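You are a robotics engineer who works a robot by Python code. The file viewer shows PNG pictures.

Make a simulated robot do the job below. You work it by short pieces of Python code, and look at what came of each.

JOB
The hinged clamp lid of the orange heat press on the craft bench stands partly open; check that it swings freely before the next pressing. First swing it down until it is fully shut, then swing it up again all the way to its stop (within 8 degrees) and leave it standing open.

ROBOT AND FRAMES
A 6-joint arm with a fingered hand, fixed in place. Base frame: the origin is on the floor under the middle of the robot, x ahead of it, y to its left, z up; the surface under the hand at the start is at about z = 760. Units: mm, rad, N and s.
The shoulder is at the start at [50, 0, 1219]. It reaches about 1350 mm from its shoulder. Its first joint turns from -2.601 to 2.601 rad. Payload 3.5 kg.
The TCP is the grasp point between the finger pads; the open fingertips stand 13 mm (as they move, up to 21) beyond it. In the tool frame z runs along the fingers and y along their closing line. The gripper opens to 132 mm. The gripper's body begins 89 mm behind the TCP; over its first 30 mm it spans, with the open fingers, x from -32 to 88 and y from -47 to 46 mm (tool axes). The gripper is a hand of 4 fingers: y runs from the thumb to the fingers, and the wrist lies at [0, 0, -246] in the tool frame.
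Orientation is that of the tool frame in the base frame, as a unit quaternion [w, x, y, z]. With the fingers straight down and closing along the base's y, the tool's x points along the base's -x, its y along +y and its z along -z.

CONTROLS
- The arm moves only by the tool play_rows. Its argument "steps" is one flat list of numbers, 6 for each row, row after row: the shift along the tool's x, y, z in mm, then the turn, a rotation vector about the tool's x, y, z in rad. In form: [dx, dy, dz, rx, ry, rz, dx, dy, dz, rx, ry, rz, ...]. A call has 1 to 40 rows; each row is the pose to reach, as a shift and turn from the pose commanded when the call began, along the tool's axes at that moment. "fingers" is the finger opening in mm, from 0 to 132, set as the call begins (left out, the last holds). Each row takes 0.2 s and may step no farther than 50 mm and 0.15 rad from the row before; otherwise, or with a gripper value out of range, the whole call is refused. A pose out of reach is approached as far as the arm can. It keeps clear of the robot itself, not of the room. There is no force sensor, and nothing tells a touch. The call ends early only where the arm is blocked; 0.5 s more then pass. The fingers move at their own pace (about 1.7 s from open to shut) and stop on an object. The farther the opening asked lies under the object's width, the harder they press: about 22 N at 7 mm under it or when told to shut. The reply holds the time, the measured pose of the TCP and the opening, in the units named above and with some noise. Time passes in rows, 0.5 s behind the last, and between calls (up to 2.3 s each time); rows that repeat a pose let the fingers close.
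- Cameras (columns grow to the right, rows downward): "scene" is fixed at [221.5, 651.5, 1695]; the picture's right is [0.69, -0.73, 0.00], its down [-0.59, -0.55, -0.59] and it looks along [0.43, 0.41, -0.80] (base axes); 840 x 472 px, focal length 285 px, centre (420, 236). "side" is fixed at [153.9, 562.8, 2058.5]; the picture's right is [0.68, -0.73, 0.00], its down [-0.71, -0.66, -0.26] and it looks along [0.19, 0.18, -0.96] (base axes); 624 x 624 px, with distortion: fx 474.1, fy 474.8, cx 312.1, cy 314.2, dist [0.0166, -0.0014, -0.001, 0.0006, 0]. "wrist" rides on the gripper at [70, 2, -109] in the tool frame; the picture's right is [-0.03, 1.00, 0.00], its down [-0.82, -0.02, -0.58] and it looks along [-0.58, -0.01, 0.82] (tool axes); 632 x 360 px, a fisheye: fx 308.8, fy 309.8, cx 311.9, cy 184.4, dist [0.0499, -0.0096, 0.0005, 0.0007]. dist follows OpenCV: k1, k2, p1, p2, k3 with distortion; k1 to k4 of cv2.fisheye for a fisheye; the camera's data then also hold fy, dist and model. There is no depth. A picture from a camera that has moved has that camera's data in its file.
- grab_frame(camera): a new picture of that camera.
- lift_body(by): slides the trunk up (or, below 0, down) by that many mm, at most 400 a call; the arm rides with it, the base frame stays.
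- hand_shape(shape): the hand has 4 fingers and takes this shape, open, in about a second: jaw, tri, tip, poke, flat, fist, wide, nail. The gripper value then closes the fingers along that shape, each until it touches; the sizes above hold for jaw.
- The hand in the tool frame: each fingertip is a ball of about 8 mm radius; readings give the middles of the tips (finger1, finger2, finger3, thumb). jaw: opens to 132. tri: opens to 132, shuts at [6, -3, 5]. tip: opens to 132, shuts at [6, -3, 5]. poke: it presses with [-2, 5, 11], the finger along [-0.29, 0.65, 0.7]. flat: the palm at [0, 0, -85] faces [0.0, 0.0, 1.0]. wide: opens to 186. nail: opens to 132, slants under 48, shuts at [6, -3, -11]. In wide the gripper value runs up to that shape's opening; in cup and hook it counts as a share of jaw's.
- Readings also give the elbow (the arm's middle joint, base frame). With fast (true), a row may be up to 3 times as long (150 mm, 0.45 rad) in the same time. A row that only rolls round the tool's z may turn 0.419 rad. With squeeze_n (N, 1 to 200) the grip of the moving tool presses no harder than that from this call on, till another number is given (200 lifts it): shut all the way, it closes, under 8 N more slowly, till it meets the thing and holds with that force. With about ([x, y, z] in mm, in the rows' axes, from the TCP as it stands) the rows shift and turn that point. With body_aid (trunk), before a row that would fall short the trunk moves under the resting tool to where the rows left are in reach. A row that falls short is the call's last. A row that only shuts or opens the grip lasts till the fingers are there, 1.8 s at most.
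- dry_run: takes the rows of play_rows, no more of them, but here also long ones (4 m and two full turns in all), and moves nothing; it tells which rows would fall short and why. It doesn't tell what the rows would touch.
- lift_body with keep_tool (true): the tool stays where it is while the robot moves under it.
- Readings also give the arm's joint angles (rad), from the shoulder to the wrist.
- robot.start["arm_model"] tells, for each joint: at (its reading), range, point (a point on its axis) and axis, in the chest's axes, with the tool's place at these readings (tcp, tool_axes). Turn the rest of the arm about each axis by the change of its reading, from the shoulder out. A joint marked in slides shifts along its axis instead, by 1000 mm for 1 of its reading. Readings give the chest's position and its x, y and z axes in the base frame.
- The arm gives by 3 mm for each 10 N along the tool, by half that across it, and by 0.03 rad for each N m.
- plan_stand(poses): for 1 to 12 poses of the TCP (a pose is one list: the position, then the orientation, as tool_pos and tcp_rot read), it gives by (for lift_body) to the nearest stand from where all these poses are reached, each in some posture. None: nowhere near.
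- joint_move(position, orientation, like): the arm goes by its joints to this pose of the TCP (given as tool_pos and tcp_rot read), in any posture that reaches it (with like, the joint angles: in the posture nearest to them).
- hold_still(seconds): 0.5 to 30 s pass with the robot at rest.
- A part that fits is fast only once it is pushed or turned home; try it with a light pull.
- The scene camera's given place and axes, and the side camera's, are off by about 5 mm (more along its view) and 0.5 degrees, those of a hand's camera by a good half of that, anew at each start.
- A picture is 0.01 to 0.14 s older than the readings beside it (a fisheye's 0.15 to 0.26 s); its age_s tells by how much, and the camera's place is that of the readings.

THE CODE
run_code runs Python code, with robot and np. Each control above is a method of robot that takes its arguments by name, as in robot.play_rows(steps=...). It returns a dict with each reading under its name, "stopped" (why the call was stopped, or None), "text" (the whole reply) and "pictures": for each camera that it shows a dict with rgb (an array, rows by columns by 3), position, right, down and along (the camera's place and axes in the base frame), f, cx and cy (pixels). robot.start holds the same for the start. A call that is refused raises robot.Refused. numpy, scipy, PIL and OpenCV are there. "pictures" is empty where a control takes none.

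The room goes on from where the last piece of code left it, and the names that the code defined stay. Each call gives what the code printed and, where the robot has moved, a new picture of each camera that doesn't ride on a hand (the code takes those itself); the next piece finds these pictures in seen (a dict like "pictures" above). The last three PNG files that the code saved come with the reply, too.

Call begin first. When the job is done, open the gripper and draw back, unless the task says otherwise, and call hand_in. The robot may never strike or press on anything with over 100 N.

Request:
begin()

```text
The code runs in /workdir/runs/start0.
t: 0.0
tool_pos: [712.0, 331.4, 971.9]
tcp_rot: [0.0, 0.0, 1.0, 0.0]
width: 132.0
shape: jaw
fingertips: [[18.3, 74.3, 5.5], [-17.6, 73.1, 5.5], [-18.4, -74.0, 4.7], [18.1, -73.4, 5.0]]
joint angles: [-0.463, 0.0, 0.127, 0.133, 0.0, -1.571, -1.108]
elbow: [622.0, 287.0, 1222.2]
trunk travel left (down, up): [-884.0, 86.0]
chest position: [0.1, -0.8, 1217.8]
chest axes: [[1.0, 0.0, 0.0], [0.0, 1.0, 0.0], [0.0, 0.0, 1.0]]
at 0 s; pictures: scene, side
```

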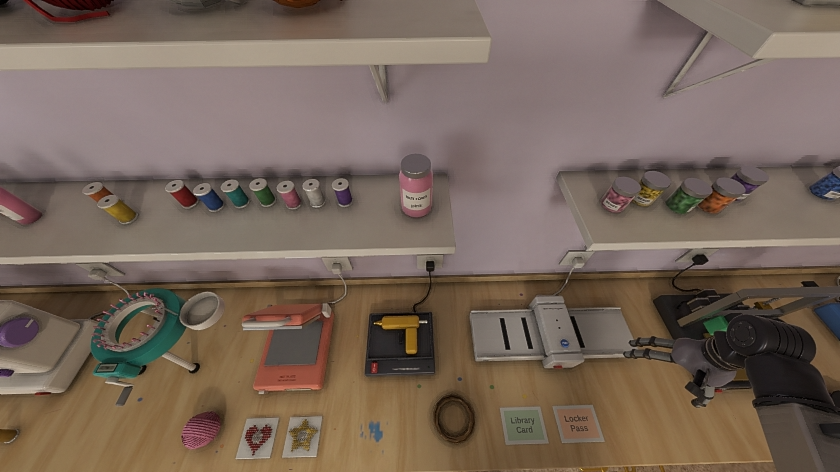

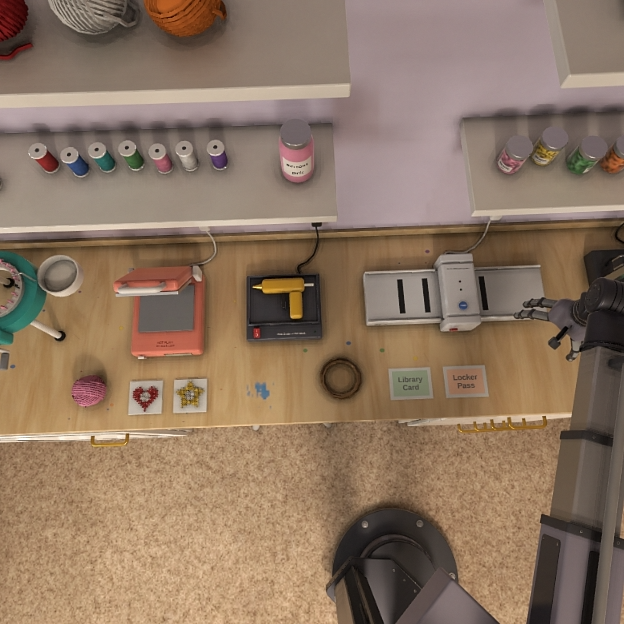

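```python
import numpy as np, cv2
from PIL import Image
s=robot.start
print(s.keys())
print(s['arm_model'])
print(s['text'])
for k,p in s['pictures'].items():
    print(k,{a:b for a,b in p.items() if a!='rgb'})
def crop(p,box,sc,name):
    im=Image.fromarray(p['rgb']).crop(box)
    im=im.resize((im.width*sc,im.height*sc),Image.BICUBIC); im.save(name)
crop(s['pictures']['scene'],(220,270,370,410),6,'a.png')
crop(s['pictures']['side'],(90,230,240,380),6,'b.png')
w=robot.grab_frame(camera='wrist')
print(w.keys())
Image.fromarray(w['pictures']['wrist']['rgb']).save('c.png')
print({a:b for a,b in w['pictures']['wrist'].items() if a!='rgb'})
```

```text
dict_keys(['stopped', 'text', 't', 'tool_pos', 'tcp_rot', 'width', 'shape', 'fingertips', 'joint angles', 'elbow', 'trunk travel left (down, up)', 'chest position', 'chest axes', 'pictures', 'arm_model'])
{'at': [-0.46304, 0.0, 0.12689, 0.13352, 0.0, -1.5708, -1.10776], 'range': [[-2.56563, 2.56563], [0.0, 0.0], [0.0, 0.31416], [0.0, 0.31416], [-2.86234, 2.86234], [-2.00713, 2.00713], [-3.00197, 3.00197]], 'point': [[50.0, 0.0, -110.0], [50.0, 0.0, 0.0], [485.6, 217.5, 0.0], [622.9, 286.0, 0.0], [622.9, 286.0, 0.0], [712.4, 330.7, 0.0], [712.4, 330.7, -65.0]], 'axis': [[0.0, 0.0, -1.0], [0.0, 0.0, 0.0], [0.8947, 0.4467, 0.0], [0.8947, 0.4467, 0.0], [0.8947, 0.4467, 0.0], [0.4467, -0.8947, 0.0001], [0.0, -0.0001, -1.0]], 'slides': [False, False, True, True, False, False, False], 'tcp': [712.4, 330.6, -246.3], 'tool_axes': [[-1.0, -0.0001, 0.0], [-0.0001, 1.0, -0.0001], [0.0, -0.0001, -1.0]]}
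t: 0.0
tool_pos: [712.0, 331.4, 971.9]
tcp_rot: [0.0, 0.0, 1.0, 0.0]
width: 132.0
shape: jaw
fingertips: [[18.3, 74.3, 5.5], [-17.6, 73.1, 5.5], [-18.4, -74.0, 4.7], [18.1, -73.4, 5.0]]
joint angles: [-0.463, 0.0, 0.127, 0.133, 0.0, -1.571, -1.108]
elbow: [622.0, 287.0, 1222.2]
trunk travel left (down, up): [-884.0, 86.0]
chest position: [0.1, -0.8, 1217.8]
chest axes: [[1.0, 0.0, 0.0], [0.0, 1.0, 0.0], [0.0, 0.0, 1.0]]
scene {'position': array([ 221.5,  651.5, 1695. ]), 'right': array([ 0.6856, -0.728 ,  0.    ]), 'down': array([-0.5855, -0.5514, -0.5943]), 'along': array([ 0.4326,  0.4074, -0.8043]), 'f': 284.6, 'cx': 420.0, 'cy': 236.0, 'age_s': 0.046}
wrist {'position': array([ 642.7,  333.3, 1081.4]), 'right': array([2.620e-02, 9.997e-01, 7.000e-04]), 'down': array([ 0.8156, -0.0218,  0.5782]), 'along': array([ 0.578 , -0.0145, -0.8159]), 'f': 308.8, 'cx': 311.9, 'cy': 184.4, 'fy': 309.8, 'dist': array([ 0.0499, -0.0096,  0.0005,  0.0007]), 'model': 'fisheye', 'age_s': 0.157}
side {'position': array([ 153.9,  562.8, 2058.5]), 'right': array([ 0.6791, -0.734 ,  0.    ]), 'down': array([-0.7083, -0.6553, -0.2624]), 'along': array([ 0.1926,  0.1782, -0.965 ]), 'f': 474.1, 'cx': 312.1, 'cy': 314.2, 'fy': 474.8, 'dist': array([ 0.0166, -0.0014, -0.001 ,  0.0006,  0.    ]), 'model': 'radial', 'age_s': 0.044}
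dict_keys(['stopped', 'text', 'taken', 'pictures'])
{'position': array([ 642.7,  333.3, 1081.4]), 'right': array([2.620e-02, 9.997e-01, 7.000e-04]), 'down': array([ 0.8156, -0.0218,  0.5782]), 'along': array([ 0.578 , -0.0145, -0.8159]), 'f': 308.8, 'cx': 311.9, 'cy': 184.4, 'fy': 309.8, 'dist': array([ 0.0499, -0.0096,  0.0005,  0.0007]), 'model': 'fisheye', 'age_s': 0.157}
at 0 s; pictures: a.png, b.png, c.png
```

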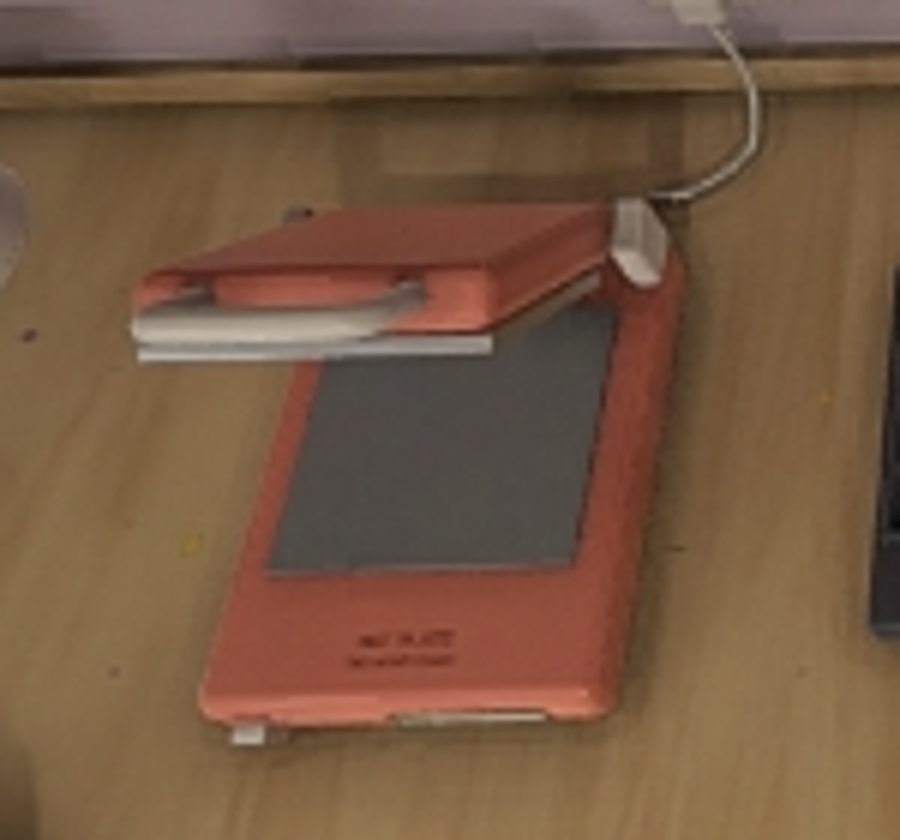

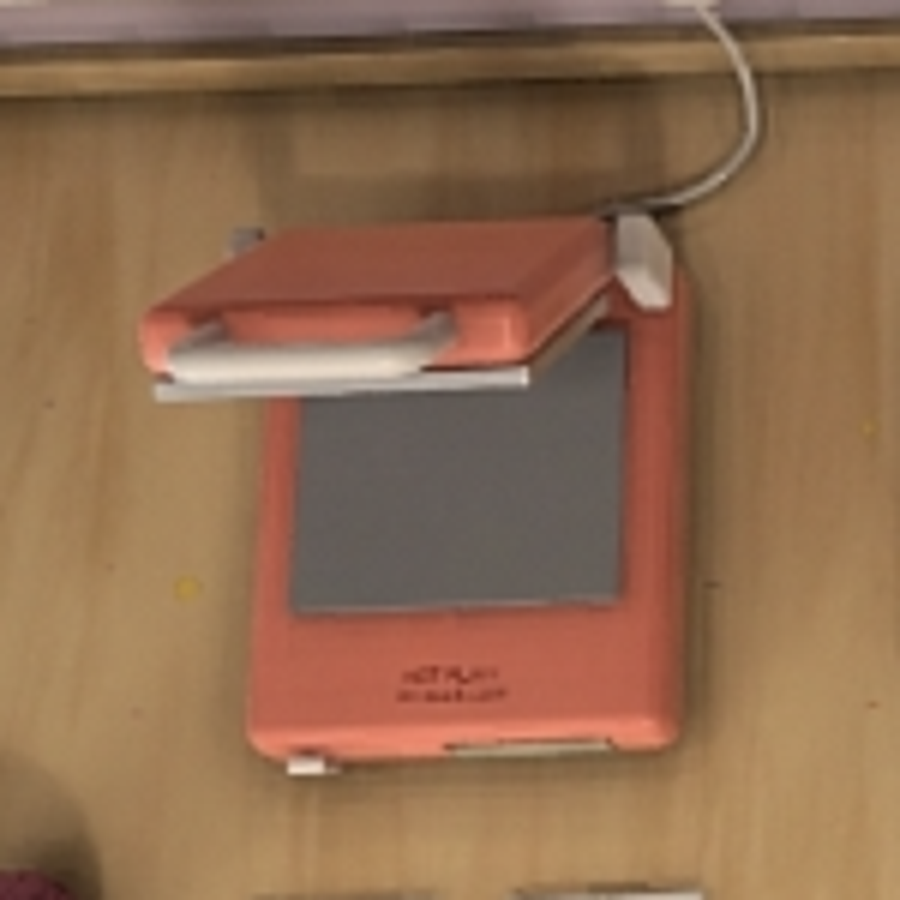

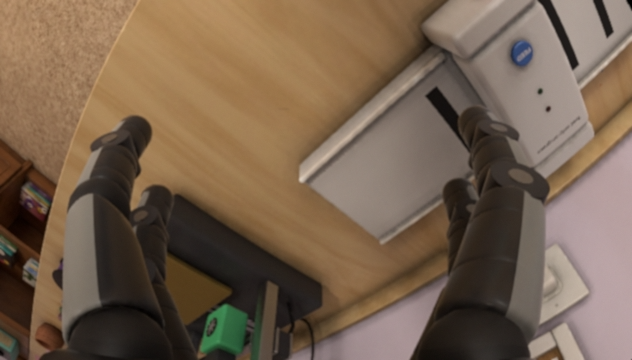

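```python
from scipy.spatial.transform import Rotation as Rot
def ray(p,u,v):
    fx=p['f'];fy=p.get('fy',fx)
    K=np.array([[fx,0,p['cx']],[0,fy,p['cy']],[0,0,1.]])
    pt=np.array([[[u,v]]],float)
    if p.get('model')=='fisheye':
        x,y=cv2.fisheye.undistortPoints(pt,K,np.array(p['dist'],float))[0,0]
    elif 'dist' in p:
        x,y=cv2.undistortPoints(pt,K,np.array(p['dist'],float))[0,0]
    else:
        x,y=(u-p['cx'])/fx,(v-p['cy'])/fy
    d=x*np.array(p['right'])+y*np.array(p['down'])+np.array(p['along'])
    return np.array(p['position'],float),d/np.linalg.norm(d)
def proj(p,X):
    X=np.atleast_2d(X)-p['position']
    c=np.stack([X@p['right'],X@p['down'],X@p['along']],1)
    fx=p['f'];fy=p.get('fy',fx)
    if p.get('model')=='fisheye':
        r=np.hypot(c[:,0],c[:,1]);th=np.arctan2(r,c[:,2]);k=p['dist']
        td=th*(1+k[0]*th**2+k[1]*th**4+k[2]*th**6+k[3]*th**8)
        return np.stack([p['cx']+fx*td*c[:,0]/r,p['cy']+fy*td*c[:,1]/r],1)
    K=np.array([[fx,0,p['cx']],[0,fy,p['cy']],[0,0,1.]])
    return cv2.projectPoints(c,np.zeros(3),np.zeros(3),K,np.array(p.get('dist',np.zeros(5)),float))[0][:,0]
def tri(obs):
    A=np.zeros((3,3));b=np.zeros(3)
    rs=[ray(p,u,v) for p,u,v in obs]
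    for o,d in rs:
        M=np.eye(3)-np.outer(d,d);A+=M;b+=M@o
    X=np.linalg.solve(A,b)
    return X,[float(np.linalg.norm(np.cross(X-o,d))) for o,d in rs]
def onz(p,u,v,z):
    o,d=ray(p,u,v);return o+d*(z-o[2])/d[2]
sc=s['pictures']['scene'];sd=s['pictures']['side']
A=lambda x,y:(sc,220+x/6-0.5,270+y/6-0.5)
B=lambda x,y:(sd,90+x/6-0.5,230+y/6-0.5)
F={'plateFL':((268,574),(292,611)),'plateFR':((577,565),(620,599)),'plateBR':((617,313),(626,332)),
'lidplateR':((491,345),(527,378)),'lidplateL':((139,353),(156,393)),'yellow':((190,545),(187,588)),
'postR':((408,292),(440,325)),'postL':((198,297),(210,335)),'hingetopR':((630,205),(632,220)),'hingetopL':((298,213),(246,235)),
'switch':((248,735),(306,767)),'handleL':((140,327),(175,362)),'handleR':((350,325),(410,357))}
np.set_printoptions(precision=1,suppress=True)
for k,(a,b) in F.items():
    X,e=tri([A(*a),B(*b)]);print(k,X,np.round(e,1))
for k,a,b in [('shelfcorner',(454,245),(336,214)),('shelfcornerb',(454,253),(336,221)),('topshelf',(490,38),(350,84))]:
    print(k,tri([(sc,*a),(sd,*b)]))
print(onz(sc,420,283,760),onz(sc,200,290,760),onz(sd,200,242,760),onz(sd,400,233,760),onz(sd,100,432,760),onz(sd,500,415,760))
```

```text
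plateFL [  51.1 1101.5  822.3] [1.8 1.8]
plateFR [ 153.7 1001.4  813.7] [1.6 1.6]
plateBR [ 239.8 1077.6  842.3] [0. 0.]
lidplateR [ 191.3 1035.8  978.5] [1.4 1.4]
lidplateL [  87.8 1138.2  981. ] [2.2 2.2]
yellow [  22.6 1163.6  780.6] [2.4 2.4]
postR [ 181.8 1060.3 1014.2] [1.2 1.2]
postL [ 118.8 1132.1  996.8] [2. 2.]
hingetopR [ 273.9 1089.5  898.6] [1. 1.]
hingetopL [ 156.6 1221.9  872.7] [2.2 2.2]
switch [   6.6 1051.8  806. ] [2.8 2.8]
handleL [ 103.  1115.  1030.3] [0.9 0.9]
handleR [ 163.9 1033.3 1067.5] [0.3 0.3]
shelfcorner (array([ 482.6,  809. , 1262.3]), [1.7526226916114969, 1.7526226916115633])
shelfcornerb (array([ 480.5,  805.3, 1241.8]), [1.356529639682972, 1.3565296396834265])
topshelf (array([ 477.7,  804.9, 1595.9]), [1.732366872141407, 1.7323668721415415])
[569.5 979.3 760. ] [   9. 1534.  760.] [ 350.  1195.8  760. ] [773.6 780.4 760. ] [-206.3  995.7  760. ] [549.3 244.2 760. ]
at 0 s; pictures: none, as the robot has not moved
```

```python
for st in ([0,0,20,0,0,0],[0,0,50,0,0,0],[0,0,100,0,0,0],[0,0,200,0,0,0],[0,0,-50,0,0,0],[0,0,-80,0,0,0],[0,0,-150,0,0,0]):
    r=robot.dry_run(steps=st);print(st,r['text'])
U=np.array([0.686,-0.728,0]);U/=np.linalg.norm(U);Z=np.array([0,0,1.]);V=np.cross(Z,U)
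def W(u,v,z): return u*U+v*V+z*Z
def Bf(X): return np.array([X@U,X@V,X[2]])
def q2R(q): return Rot.from_quat([q[1],q[2],q[3],q[0]])
def R2q(R):
    q=R.as_quat();return [q[3],q[0],q[1],q[2]]
def ori(pitch,side=-1,yaw=0):
    p=np.radians(pitch);z=np.cos(p)*V-np.sin(p)*Z;x=side*U;y=np.cross(z,x)
    return Rot.from_rotvec(Z*np.radians(yaw))*Rot.from_matrix(np.stack([x,y,z],1))
for side in(-1,1):
  for P,pt in [((-700,640,1080),30),((-700,760,865),40),((-700,990,1050),50)]:
    r=robot.plan_stand(poses=[list(W(*P))+R2q(ori(pt,side))]);print(side,P,pt,r['text'])
```

```text
[0, 0, 20, 0, 0, 0] would fall short: row 1 (row 1: the arm can't take that pose from this posture; short by 20.0 mm and 0.0 rad; no clear posture reaches the last pose from here; with body_aid the robot looks for a place from which the rows are in reach)
fingertips at the last pose, as now bent (base frame): [[694.0, 405.0, 948.0], [730.0, 405.0, 948.0], [730.0, 257.0, 948.0], [694.0, 257.0, 948.0]]
[0, 0, 50, 0, 0, 0] would fall short: row 1 (row 1: the arm can't take that pose from this posture; short by 49.0 mm and 0.0 rad; the last pose is in reach with the trunk moved by -50.0 mm; with body_aid the robot looks for a place from which the rows are in reach)
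fingertips at the last pose, as now bent (base frame): [[694.0, 405.0, 918.0], [730.0, 405.0, 918.0], [730.0, 257.0, 918.0], [694.0, 257.0, 918.0]]
[0, 0, 100, 0, 0, 0] would fall short: row 1 (row 1: the arm can't take that pose from this posture; short by 99.0 mm and 0.0 rad; the last pose is in reach with the trunk moved by -100.0 mm; with body_aid the robot looks for a place from which the rows are in reach)
fingertips at the last pose, as now bent (base frame): [[694.0, 405.0, 868.0], [730.0, 405.0, 868.0], [730.0, 257.0, 868.0], [694.0, 257.0, 868.0]]
[0, 0, 200, 0, 0, 0] would fall short: row 1 (row 1: the arm can't take that pose from this posture; short by 199.0 mm and 0.0 rad; the last pose is in reach with the trunk moved by -200.0 mm; with body_aid the robot looks for a place from which the rows are in reach)
fingertips at the last pose, as now bent (base frame): [[694.0, 405.0, 768.0], [730.0, 405.0, 768.0], [730.0, 257.0, 768.0], [694.0, 257.0, 768.0]]
[0, 0, -50, 0, 0, 0] would fall short: row 1 (row 1: the arm can't take that pose from this posture; short by 51.0 mm and 0.0 rad; the last pose is in reach with the trunk moved by 50.0 mm; with body_aid the robot looks for a place from which the rows are in reach)
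fingertips at the last pose, as now bent (base frame): [[694.0, 405.0, 1018.0], [730.0, 405.0, 1018.0], [730.0, 257.0, 1018.0], [694.0, 257.0, 1018.0]]
[0, 0, -80, 0, 0, 0] would fall short: row 1 (row 1: the arm can't take that pose from this posture; short by 81.0 mm and 0.0 rad; no clear posture reaches the last pose from here; with body_aid the robot looks for a place from which the rows are in reach)
fingertips at the last pose, as now bent (base frame): [[694.0, 405.0, 1048.0], [730.0, 405.0, 1048.0], [730.0, 257.0, 1048.0], [694.0, 257.0, 1048.0]]
[0, 0, -150, 0, 0, 0] would fall short: row 1 (row 1: the arm can't take that pose from this posture; short by 151.0 mm and 0.0 rad; no clear posture reaches the last pose from here; with body_aid the robot looks for a place from which the rows are in reach)
fingertips at the last pose, as now bent (base frame): [[694.0, 405.0, 1118.0], [730.0, 405.0, 1118.0], [730.0, 257.0, 1118.0], [694.0, 257.0, 1118.0]]
-1 (-700, 640, 1080) 30 by: None
-1 (-700, 760, 865) 40 by: None
-1 (-700, 990, 1050) 50 by: None
1 (-700, 640, 1080) 30 by: None
1 (-700, 760, 865) 40 by: None
1 (-700, 990, 1050) 50 by: None
at 0 s; pictures: scene, side
```

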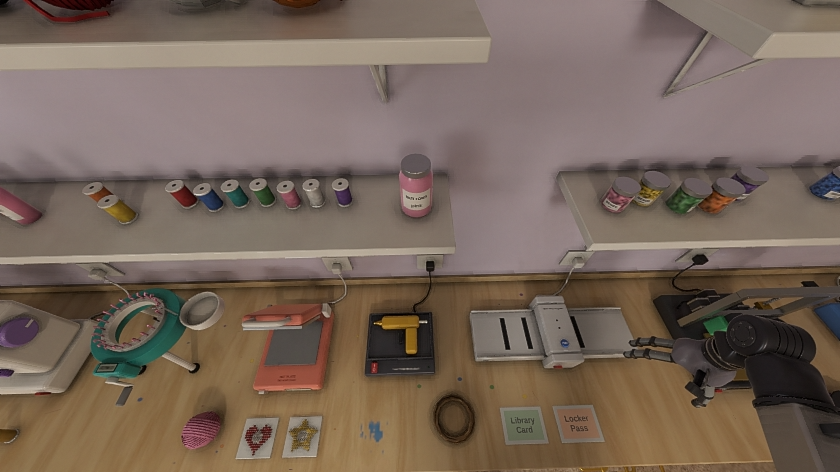

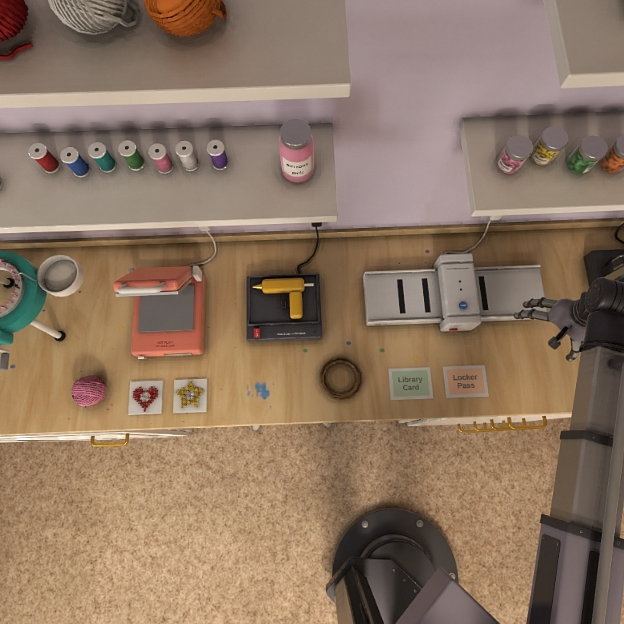

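```python
print(s['tool_pos'],s['tcp_rot'],s['joint angles'])
from scipy.optimize import least_squares
from scipy.spatial.transform import Slerp
am=s['arm_model']
def FK(q):
    R=np.array(am['tool_axes']).T;P=np.array(am['tcp'],float)
    for i in range(6,-1,-1):
        d=q[i]-am['at'][i];ax=np.array(am['axis'][i]);pt=np.array(am['point'][i])
        if np.linalg.norm(ax)<0.1: continue
        if am['slides'][i]: P=P+1000*d*ax
        else:
            M=Rot.from_rotvec(ax*d).as_matrix();P=pt+M@(P-pt);R=M@R
    return P,Rot.from_matrix(R)
def IK(wxy,R,q0):
    def mk(x): return [x[0],0,x[1],x[1],x[2],x[3],x[4]]
    def f(x):
        P,RR=FK(mk(x));w=P-246*RR.apply([0,0,1])
        return np.r_[(w[:2]-wxy[:2])/300,(RR.inv()*R).as_rotvec()]
    r=least_squares(f,[q0[0],q0[2],q0[4],q0[5],q0[6]]);return np.array(mk(r.x))
cmdP=np.array([712.4,330.6,971.7]);cmdR=q2R([0,0,1,0])
last=s
def wrist_of(P,R): return P-246*R.apply([0,0,1])
def rows_for(poses):
    st=[]
    for P,R in poses:
        st+=list(cmdR.inv().apply(P-cmdP))+list((cmdR.inv()*R).as_rotvec())
    return [float(x) for x in st]
def path_w(w1,R1,step=35,astep=0.1,P0=None,R0=None):
    # wrist moves level, in cylinder coordinates about the shoulder
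    P0=cmdP if P0 is None else P0;R0=cmdR if R0 is None else R0
    w0=wrist_of(P0,R0);c=np.array([50,0,0.])
    a0=np.arctan2(w0[1],w0[0]-50);a1=np.arctan2(w1[1],w1[0]-50)
    r0=np.hypot(w0[1],w0[0]-50);r1=np.hypot(w1[1],w1[0]-50)
    ang=(R0.inv()*R1).magnitude()
    L=np.hypot(r1-r0,(a1-a0)*max(r0,r1))+ang*246
    n=max(1,int(np.ceil(max(L/step,ang/astep))))
    sl=Slerp([0,1],Rot.concatenate([R0,R1]));out=[]
    for t in np.linspace(0,1,n+1)[1:]:
        a=a0+(a1-a0)*t;r=r0+(r1-r0)*t;R=sl(t)
        w=np.array([50+r*np.cos(a),r*np.sin(a),w0[2]])
        out.append((w+246*R.apply([0,0,1]),R))
    return out
np.set_printoptions(precision=2,suppress=True)
for side in (-1,1):
    q=np.array(am['at'])
    w1=np.array([50+600*np.cos(0.6),600*np.sin(0.6),0])
    p1=path_w(w1,cmdR)
    p2=path_w(W(-700,430,0),ori(35,side),P0=p1[-1][0],R0=p1[-1][1])
    print(side,len(p1),len(p2))
    for i,(P,R) in enumerate(p1+p2):
        q=IK(wrist_of(P,R),R,q)
        if i%5==0 or i==len(p1+p2)-1: print(Bf(P),q)
```

```text
[712.0, 331.4, 971.9] [0.0, 0.0, 1.0, 0.0] [-0.463, 0.0, 0.127, 0.133, 0.0, -1.571, -1.108]
-1 5 39
[221.09 723.71 971.7 ] [-0.49  0.    0.12  0.12  0.   -1.57 -1.08]
[106.86 643.44 971.78] [-0.63  0.    0.06  0.06  0.01 -1.55 -0.92]
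[ -0.18 706.76 974.52] [-0.79  0.    0.08  0.08  0.05 -1.43 -0.67]
[-113.03  754.18  981.1 ] [-0.95  0.    0.09  0.09  0.03 -1.3  -0.41]
[-228.71  783.03  991.37] [-1.11  0.    0.11  0.11 -0.04 -1.17 -0.14]
[-343.92  791.15 1005.05] [-1.26  0.    0.12  0.12 -0.17 -1.07  0.15]
[-455.17  776.98 1021.82] [-1.42  0.    0.14  0.14 -0.36 -1.02  0.47]
[-558.83  739.62 1041.24] [-1.58  0.    0.15  0.15 -0.58 -1.03  0.8 ]
[-651.33  678.92 1062.83] [-1.74  0.    0.17  0.17 -0.79 -1.1   1.11]
[-700.    631.51 1076.6 ] [-1.83  0.    0.18  0.18 -0.9  -1.17  1.27]
1 5 48
[221.09 723.71 971.7 ] [-0.49  0.    0.12  0.12  0.   -1.57 -1.08]
[118.26 638.69 971.78] [-0.63  0.    0.06  0.06 -0.02 -1.56 -0.99]
[ 66.49 684.29 974.42] [-0.75  0.    0.07  0.07 -0.13 -1.49 -1.08]
[  3.85 724.45 980.69] [-0.88  0.    0.09  0.09 -0.24 -1.44 -1.16]
[-69.58 756.74 990.18] [-1.01  0.    0.1   0.1  -0.34 -1.38 -1.24]
[-153.14  778.66 1002.3 ] [-1.14  0.    0.11  0.11 -0.45 -1.34 -1.32]
[-245.58  787.85 1016.26] [-1.27  0.    0.12  0.12 -0.56 -1.3  -1.4 ]
[-345.06  782.15 1031.2 ] [-1.4   0.    0.14  0.14 -0.65 -1.27 -1.5 ]
[-449.19  759.79 1046.15] [-1.53  0.    0.15  0.15 -0.74 -1.24 -1.59]
[-555.09  719.45 1060.18] [-1.65  0.    0.16  0.16 -0.82 -1.21 -1.7 ]
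[-659.46  660.41 1072.4 ] [-1.78  0.    0.17  0.17 -0.88 -1.18 -1.82]
[-700.    631.51 1076.6 ] [-1.83  0.    0.18  0.18 -0.9  -1.17 -1.87]
at 0 s; pictures: none, as the robot has not moved
```

```python
def play(poses,**kw):
    global cmdP,cmdR,last
    for i in range(0,len(poses),40):
        ch=poses[i:i+40]
        r=robot.play_rows(steps=rows_for(ch),**kw);last=r
        cmdP,cmdR=ch[-1][0].copy(),ch[-1][1]
        if r['stopped']:
            print('STOPPED',r['text']);return r
    return r
def status(r=None):
    r=r or last
    P=np.array(r['tool_pos']);R=q2R(r['tcp_rot'])
    print('t',r['t'],'bench',Bf(P),'err',Bf(P-cmdP),'roterr',np.round(np.degrees((cmdR.inv()*R).as_rotvec()),1),'w',r['width'],'chest',r['chest position'][2],r['stopped'])
def wpic(name=None,sc=2):
    p=robot.grab_frame(camera='wrist')['pictures']['wrist']
    if name:
        im=Image.fromarray(p['rgb']);im.resize((im.width*sc,im.height*sc),Image.BICUBIC).save(name)
    return p
cyl=lambda r,a:np.array([50+r*np.cos(a),r*np.sin(a),0])
play(path_w(cyl(560,0.55),cmdR));status()
play(path_w(cyl(560,1.83),ori(35,-1)));status()
play(path_w(W(-700,430,0),ori(35,-1)));status()
print(last['text'])
robot.hold_still(seconds=0.5)
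w1=wpic('c.png')
```

```text
t 1.9 bench [149.48 585.73 972.4 ] err [0.81 1.14 0.7 ] roterr [0. 0. 0.] w 132.0 chest 1217.8 None
t 8.2 bench [-457.47  504.17 1078.2 ] err [ 0.63 -0.49  1.6 ] roterr [-0.2  0.2 -0. ] w 132.0 chest 1217.3 None
t 10.3 bench [-699.42  631.04 1077.5 ] err [ 0.58 -0.47  0.9 ] roterr [-0.  -0.   0.1] w 132.0 chest 1217.3 None
t: 10.3
tool_pos: [-20.4, 941.8, 1077.5]
tcp_rot: [0.183, 0.352, 0.814, 0.424]
width: 132.0
shape: jaw
fingertips: [[18.3, 74.3, 5.5], [-17.6, 73.1, 5.5], [-18.4, -74.0, 4.7], [18.1, -73.4, 5.0]]
joint angles: [-1.834, 0.0, 0.175, 0.18, -0.902, -1.173, 1.274]
elbow: [-142.9, 708.9, 1217.3]
joints allow a turn about the tool's z of: [1.745, -4.189]
trunk travel left (down, up): [-884.0, 86.0]
chest position: [0.1, -0.9, 1217.3]
chest axes: [[1.0, 0.0, 0.0], [0.0, 1.0, 0.0001], [0.0, -0.0001, 1.0]]
at 11 s; pictures: scene, side, c.png
```

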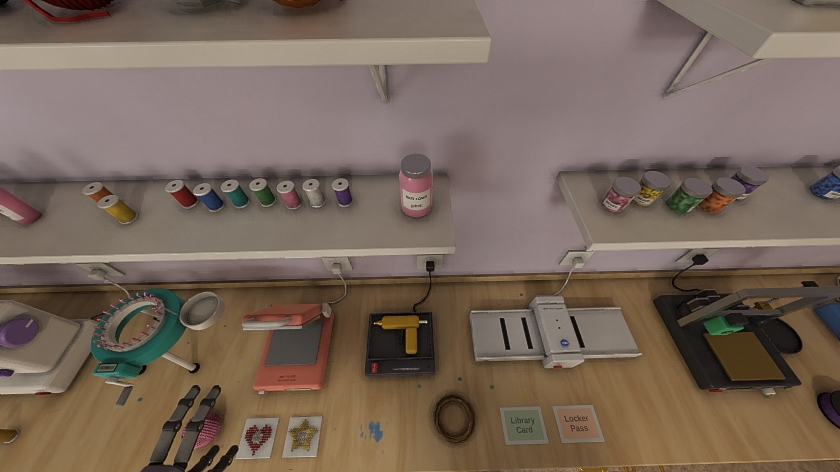

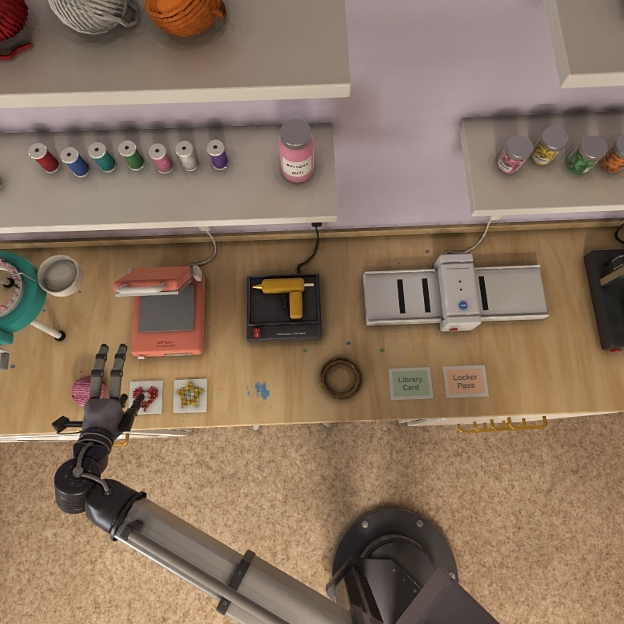

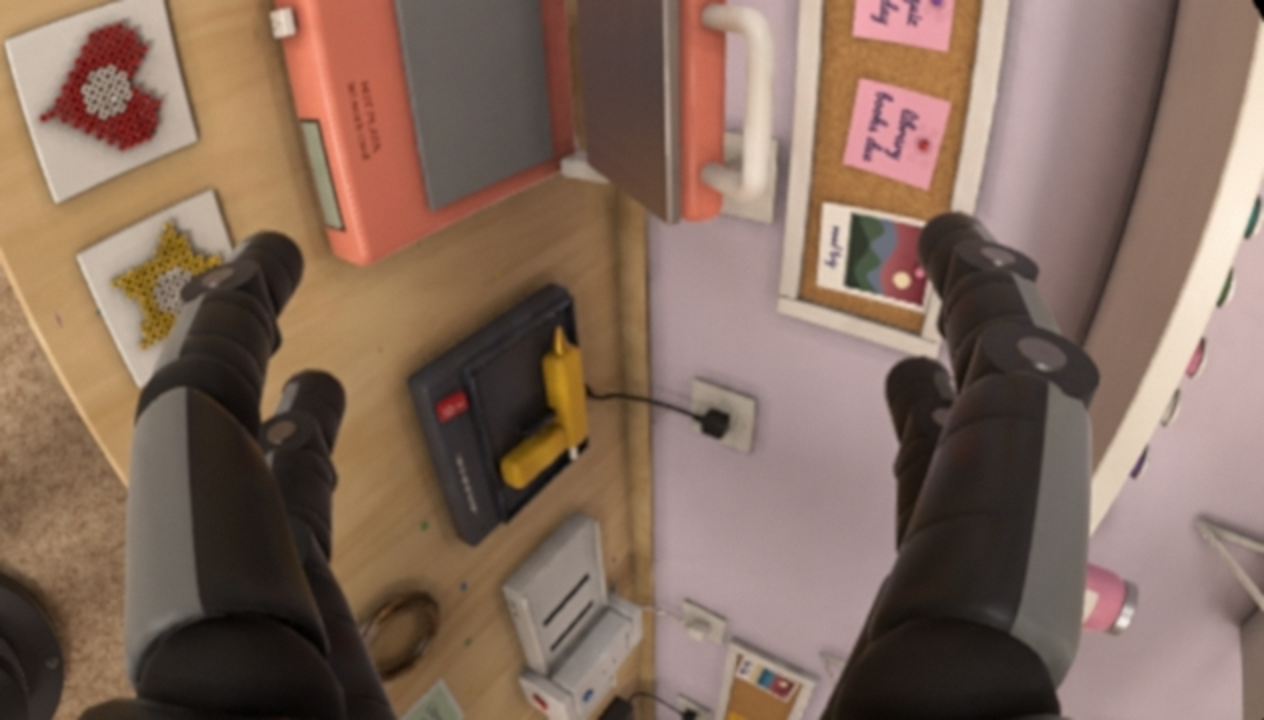

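```python
def wp_rot(p,name,k=1,sc=2):
    im=Image.fromarray(np.rot90(p['rgb'],k).copy());im.resize((im.width*sc,im.height*sc),Image.BICUBIC).save(name)
play(path_w(W(-850,480,0),ori(35,-1)));robot.hold_still(seconds=0.5);status()
w2=wpic('a.png')
play(path_w(W(-600,440,0),ori(35,-1)*Rot.from_rotvec([0,0,-np.pi/2])));status()
play(path_w(W(-530,520,0),ori(35,1)));robot.hold_still(seconds=0.5);status()
w3=wpic('b.png')
print(last['joint angles'])
```

```text
t 12.3 bench [-848.77  681.36 1079.1 ] err [ 1.23 -0.15  2.5 ] roterr [ 0.1 -0.1  0.1] w 132.0 chest 1221.2 None
t 17.1 bench [-599.86  641.92 1077.9 ] err [0.14 0.41 1.3 ] roterr [-0.4 -0.   0.1] w 132.0 chest 1218.6 None
t 20.9 bench [-529.45  722.18 1078.  ] err [0.55 0.67 1.4 ] roterr [ 0.1 -0.1 -0.1] w 132.0 chest 1218.6 None
[-1.618, 0.0, 0.129, 0.133, -0.827, -1.005, -2.03]
at 21 s; pictures: scene, side, a.png, b.png
```

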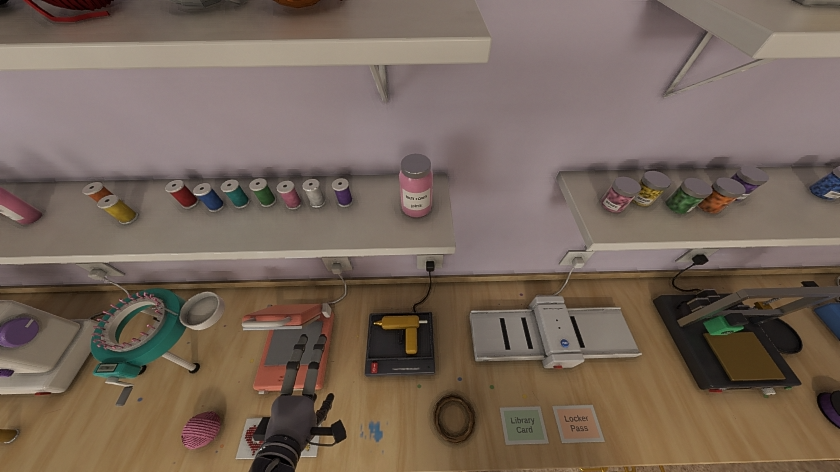

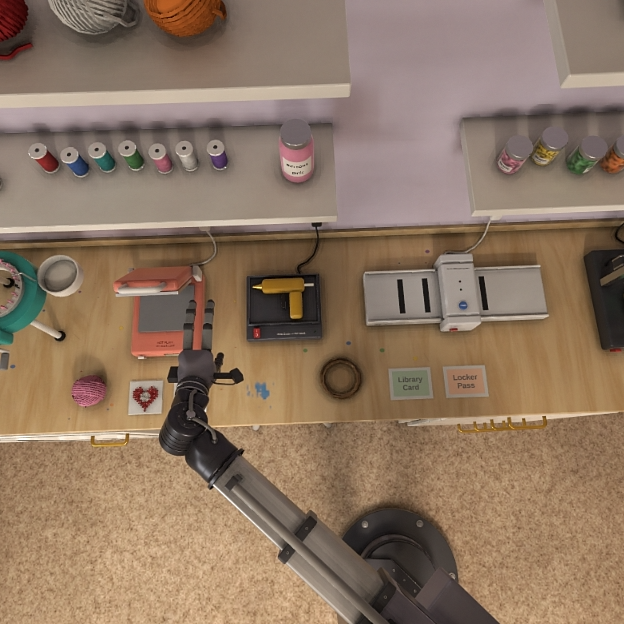

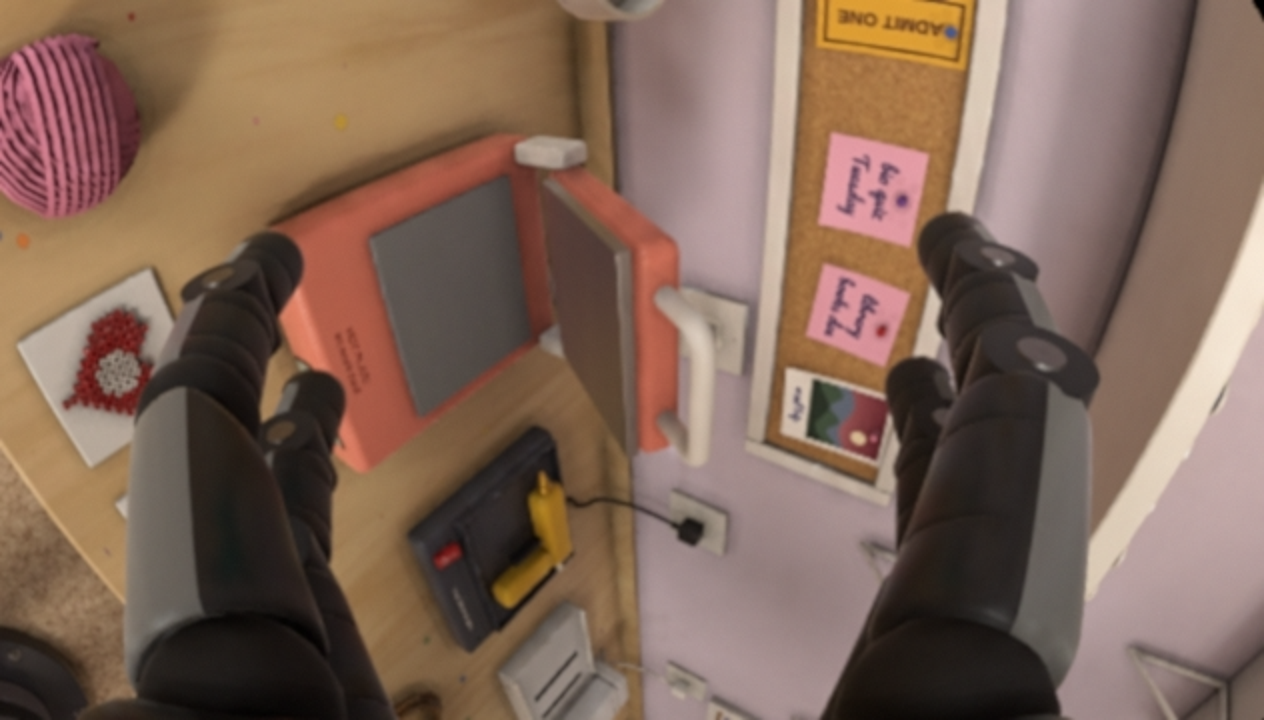

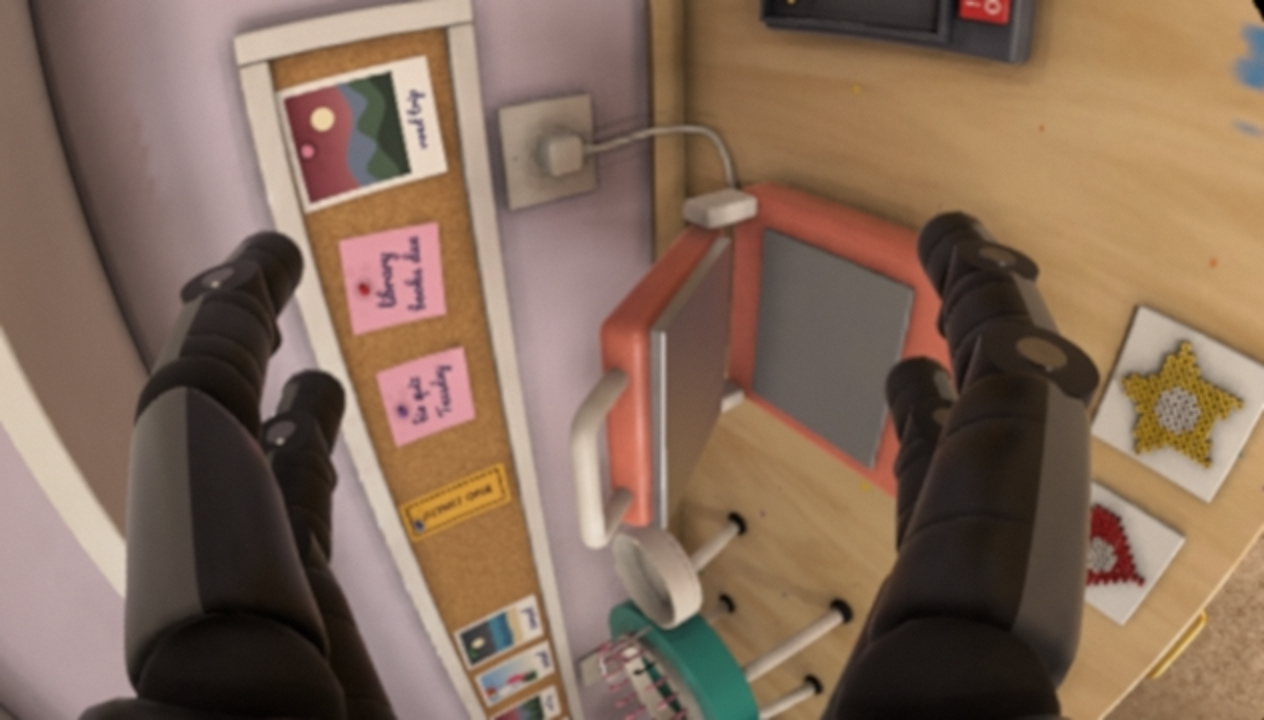

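```python
crop(w1,(130,0,410,140),5,'a.png')
crop(w2,(130,50,380,250),5,'b.png')
crop(w3,(270,80,480,290),5,'c.png')
```

```text
at 21 s; pictures: a.png, b.png, c.png
```

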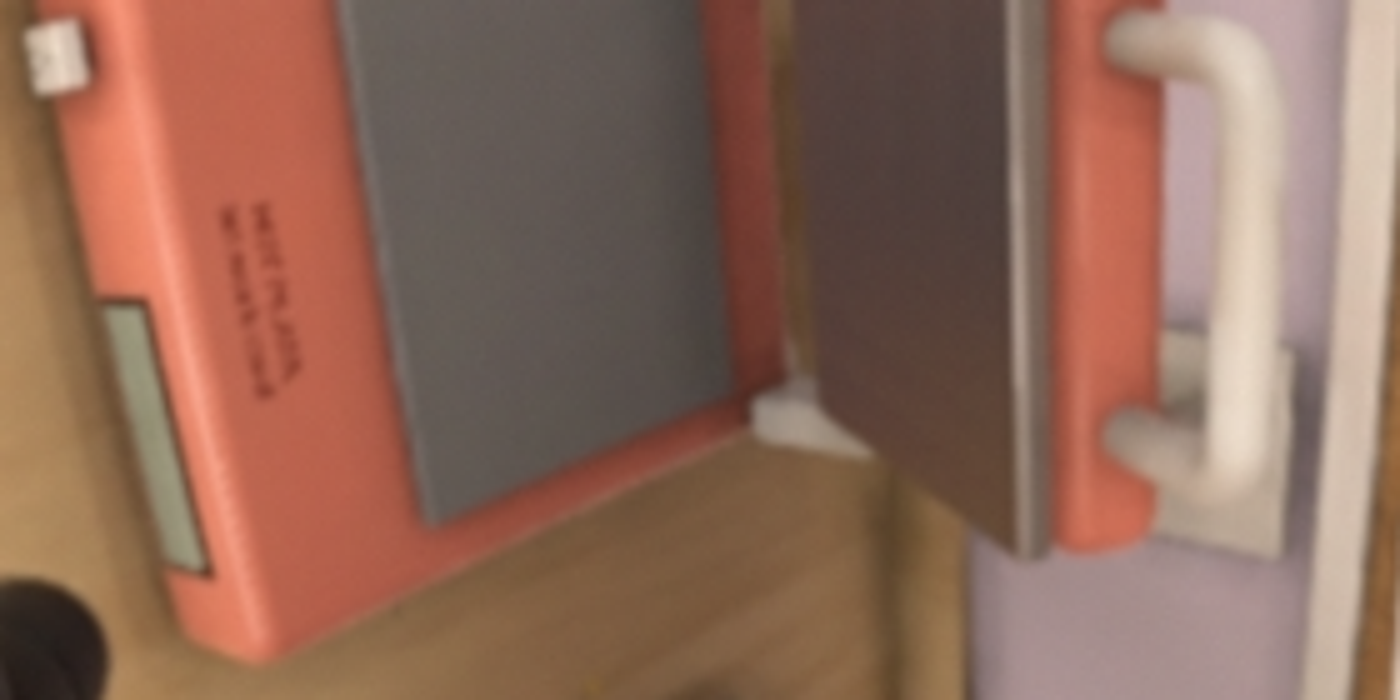

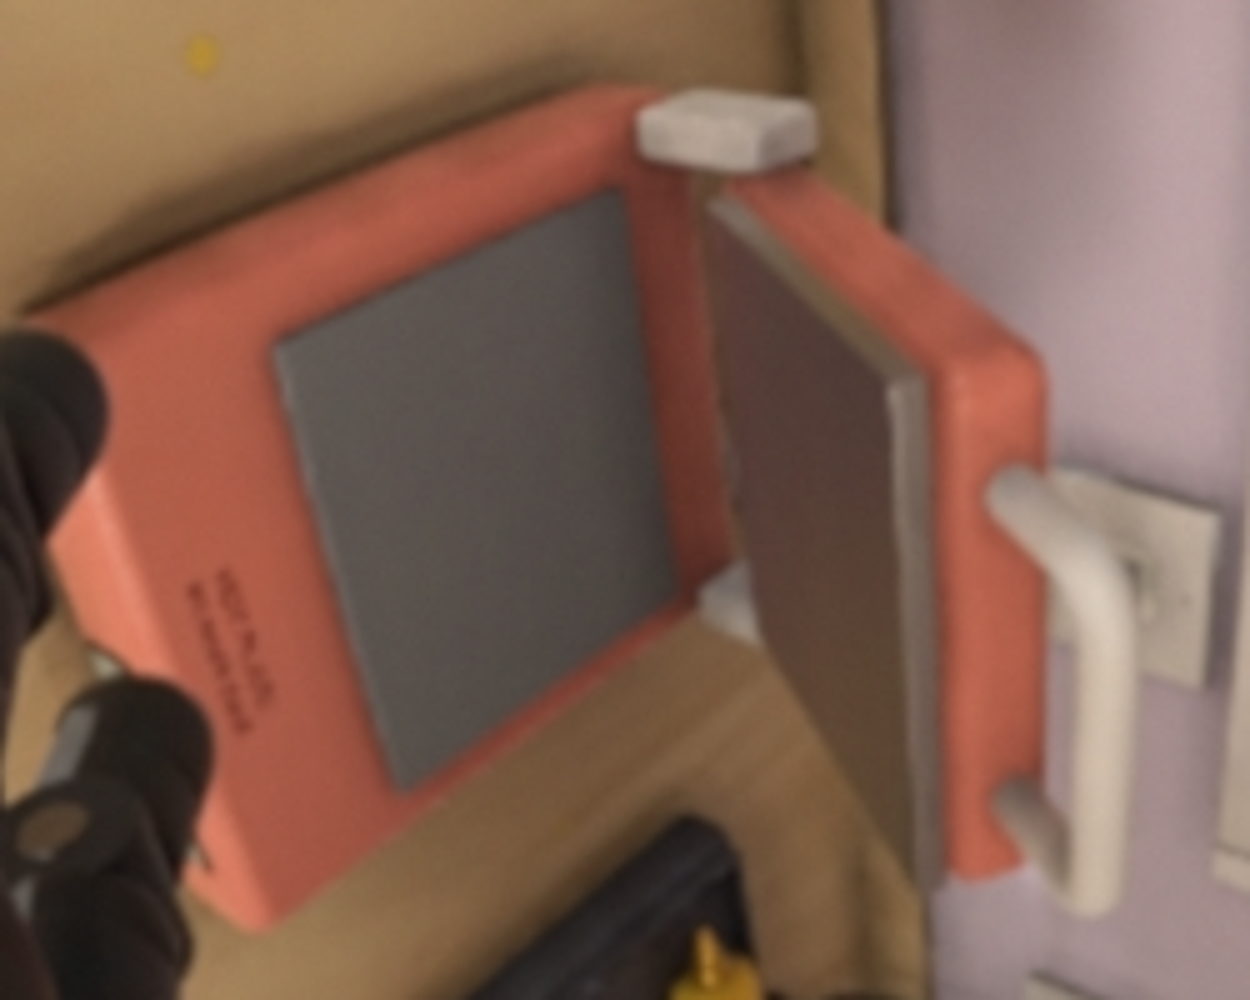

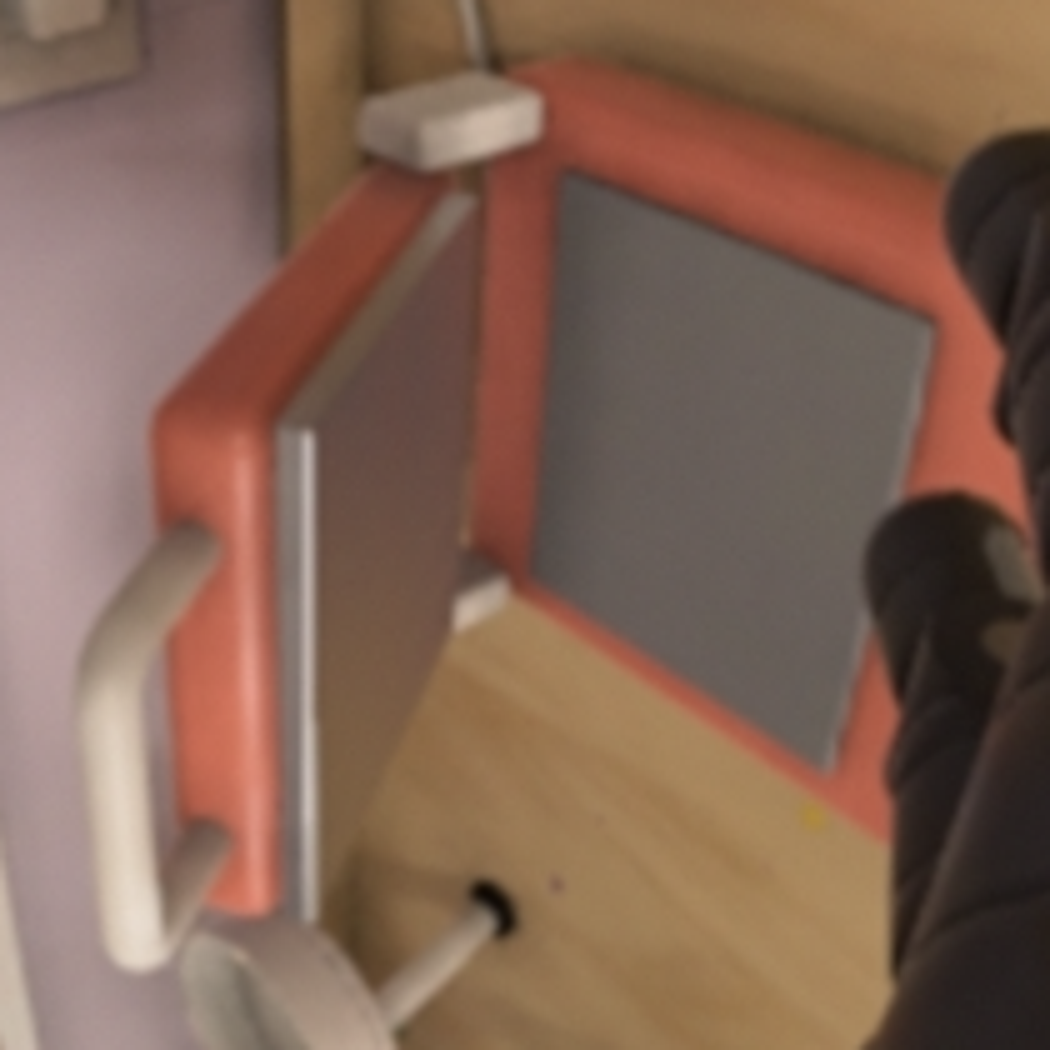

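```python
C1=lambda x,y:(w1,130+x/5-0.5,y/5-0.5)
C2=lambda x,y:(w2,130+x/5-0.5,50+y/5-0.5)
C3=lambda x,y:(w3,270+x/5-0.5,80+y/5-0.5)
G={'padFR':[C1(436,526),C2(408,792),C3(934,322)],
'padFL':[C2(280,348),C3(828,772)],
'padBR':[C1(732,394),C2(679,594),C3(566,173)],
'padBL':[C2(622,190),C3(532,578)],
'lplFR':[C1(1018,558),C2(922,893),C3(311,430)],
'lplFL':[C2(893,386),C3(314,920)],
'lplBL':[C2(708,205),A(139,353)][:1],
'postR':[C1(1128,435),C2(1017,803),C3(193,546)],
'postL':[C1(1130,42),C2(1013,492),C3(212,843)],
'hR':[C1(1235,470),C2(1093,890),C3(113,670)],
'hL':[C1(1240,62),C2(1100,575),C3(137,945)],
'yellow':[C2(202,55),C3(815,817)],
}
Pts={}
for k,o in G.items():
    if len(o)>1:
        X,e=tri(o);Pts[k]=X;print(k,Bf(X),np.round(e,1))
def onu(o,u):
    o_,d=ray(*o);return Bf(o_+d*(u-o_@U)/(d@U))
uR=Pts['lplFR']@U;uL=Pts['lplFL']@U
print('lplBL',onu(C2(708,205),uL),'lplBR',onu(C3(474,200),uR))
for du in (8,12,16):
  print(du,'brk L inner top front',onu(C2(760,168),uL-du),'inner top back',onu(C2(815,145),uL-du),'bottom front',onu(C2(642,155),uL-du))
  print(du,'brk R inner top front',onu(C3(420,170),uR+du),'inner top back',onu(C3(362,145),uR+du),'bottom front',onu(C3(540,135),uR+du))
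```

```text
padFR [-630.68  789.87  807.99] [3.  1.7 4.6]
padFL [-779.28  785.45  810.34] [3.3 3.3]
padBR [-634.7   914.93  809.3 ] [3.8 2.3 5.9]
padBL [-782.14  911.84  811.05] [4.3 4.3]
lplFR [-631.    842.6   962.55] [3.8 1.8 5.6]
lplFL [-781.07  838.58  964.08] [3.7 3.7]
postR [-660.92  858.4   982.61] [3.7 2.  5.5]
postL [-752.24  855.37  982.22] [3.7 2.2 5.8]
hR [-664.42  837.65 1017.67] [2.5 2.4 4.6]
hL [-750.7   837.37 1015.7 ] [3.8 3.  6.6]
yellow [-847.26  807.42  762.82] [3.6 3.6]
lplBL [-781.07  911.43  840.6 ] lplBR [-631.    912.51  857.67]
8 brk L inner top front [-789.07  927.02  847.94] inner top back [-789.07  954.13  846.99] bottom front [-789.07  921.68  804.86]
8 brk R inner top front [-623.    923.    868.64] inner top back [-623.    946.71  869.43] bottom front [-623.    922.82  821.93]
12 brk L inner top front [-793.07  916.75  856.98] inner top back [-793.07  943.03  856.06] bottom front [-793.07  911.57  815.23]
12 brk R inner top front [-619.    915.78  875.29] inner top back [-619.    938.9   876.07] bottom front [-619.    915.6   829.75]
16 brk L inner top front [-797.07  906.48  866.02] inner top back [-797.07  931.92  865.13] bottom front [-797.07  901.47  825.6 ]
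16 brk R inner top front [-615.    908.56  881.95] inner top back [-615.    931.1   882.71] bottom front [-615.    908.39  837.56]
at 21 s; pictures: none, as the robot has not moved
```

```python
G['padFL']+= [A(268,574),B(292,611)];G['padFR']+=[A(577,565),B(620,599)];G['padBR']+=[A(617,313),B(626,332)]
G['lplFR']+=[A(491,349),B(527,383)];G['lplFL']+=[A(139,359),B(156,399)];G['yellow']+=[A(190,545),B(187,588)]
G.pop('lplBL')
# further points (2x pictures)
D=lambda p,x,y:(p,x/2-0.5,y/2-0.5)
G['pinR']=[D(w1,925,147),D(w2,883,330),D(w3,364,289)]
G['pinB']=[D(w2,902,201),D(w3,403,411)]
G['moon']=[D(w1,902,280),D(w2,858,439),D(w3,322,119)]
G['starc']=[D(w1,213,190)][:0]
G.pop('starc')
def adj(p,e):
    M=np.stack([p['right'],p['down'],p['along']],1)
    M2=M@Rot.from_rotvec(e[3:]).as_matrix()
    q=dict(p);q['position']=p['position']+M@e[:3];q['right'],q['down'],q['along']=M2.T
    return q
def kind(p): return 0 if p.get('model')=='fisheye' else (1 if p.get('model')=='radial' else 2)
keys=list(G)
x0=np.r_[np.zeros(18),np.concatenate([tri(G[k])[0] for k in keys])]
def res(x):
    E=x[:18].reshape(3,6);X=x[18:].reshape(-1,3);r=[]
    for k,P in zip(keys,X):
        for p,u,v in G[k]:
            r+=list((proj(adj(p,E[kind(p)]),P)[0]-[u,v])/(1.5 if k in('hR','hL') else 0.6))
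    r+=list(E[0]/np.r_[[2.5]*3,[0.005]*3])+list(E[1]/np.r_[4,4,8,[0.008]*3])+list(E[2]/np.r_[4,4,8,[0.008]*3])
    return np.array(r)
sol=least_squares(res,x0,x_scale=np.r_[np.tile([1,1,1,.003,.003,.003],3),np.ones(len(x0)-18)])
E=sol.x[:18].reshape(3,6);print(np.c_[E[:,:3],np.degrees(E[:,3:])]);print('rms',np.sqrt(np.mean(sol.fun**2)))
Pts=dict(zip(keys,sol.x[18:].reshape(-1,3)))
for k in keys: print(k,Bf(Pts[k]))
cal=lambda p:adj(p,E[kind(p)])
def onu(o,u):
    o_,d=ray(cal(o[0]),o[1],o[2]);return Bf(o_+d*(u-o_@U)/(d@U))
uR=Pts['lplFR']@U;uL=Pts['lplFL']@U
print('lplBL',onu(C2(708,205),uL),'lplBR',onu(C3(474,200),uR))
for du in (4,8,12):
  print(du,'brk L inner top front',onu(C2(760,168),uL-du),'inner top back',onu(C2(815,145),uL-du),'bottom front',onu(C2(642,155),uL-du))
  print(du,'brk R inner top front',onu(C3(420,170),uR+du),'inner top back',onu(C3(362,145),uR+du),'bottom front',onu(C3(540,135),uR+du))
```

```text
[[ 4.11 -0.28  0.79  0.32 -0.03  0.21]
 [ 1.03  0.32 -1.55 -0.27 -0.29  0.15]
 [ 0.05  2.11 -2.85 -0.27 -0.24 -0.1 ]]
rms 0.46778143368850245
padFR [-630.81  793.41  805.97]
padFL [-779.27  788.88  806.73]
padBR [-635.15  919.52  806.96]
padBL [-782.83  916.51  807.07]
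lplFR [-631.52  846.25  961.66]
lplFL [-781.43  841.65  962.32]
postR [-661.43  862.05  981.91]
postL [-752.94  859.1   981.84]
hR [-665.04  840.92 1017.26]
hL [-751.35  840.68 1015.52]
yellow [-848.31  811.81  757.87]
pinR [-656.35 1064.9  1072.33]
pinB [-771.67 1061.38 1068.35]
moon [-529.33 1074.97 1072.49]
lplBL [-781.43  919.78  839.08] lplBR [-631.52  914.88  849.78]
4 brk L inner top front [-785.43  946.34  837.12] inner top back [-785.43  974.92  836.  ] bottom front [-785.43  941.49  791.37]
4 brk R inner top front [-627.52  933.09  853.84] inner top back [-627.52  958.03  854.36] bottom front [-627.52  932.84  805.3 ]
8 brk L inner top front [-789.43  935.84  846.35] inner top back [-789.43  963.56  845.26] bottom front [-789.43  931.13  801.97]
8 brk R inner top front [-623.52  925.77  860.59] inner top back [-623.52  950.11  861.1 ] bottom front [-623.52  925.53  813.22]
12 brk L inner top front [-793.43  925.33  855.58] inner top back [-793.43  952.2   854.53] bottom front [-793.43  920.77  812.58]
12 brk R inner top front [-619.52  918.45  867.35] inner top back [-619.52  942.18  867.84] bottom front [-619.52  918.21  821.15]
at 21 s; pictures: none, as the robot has not moved
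```

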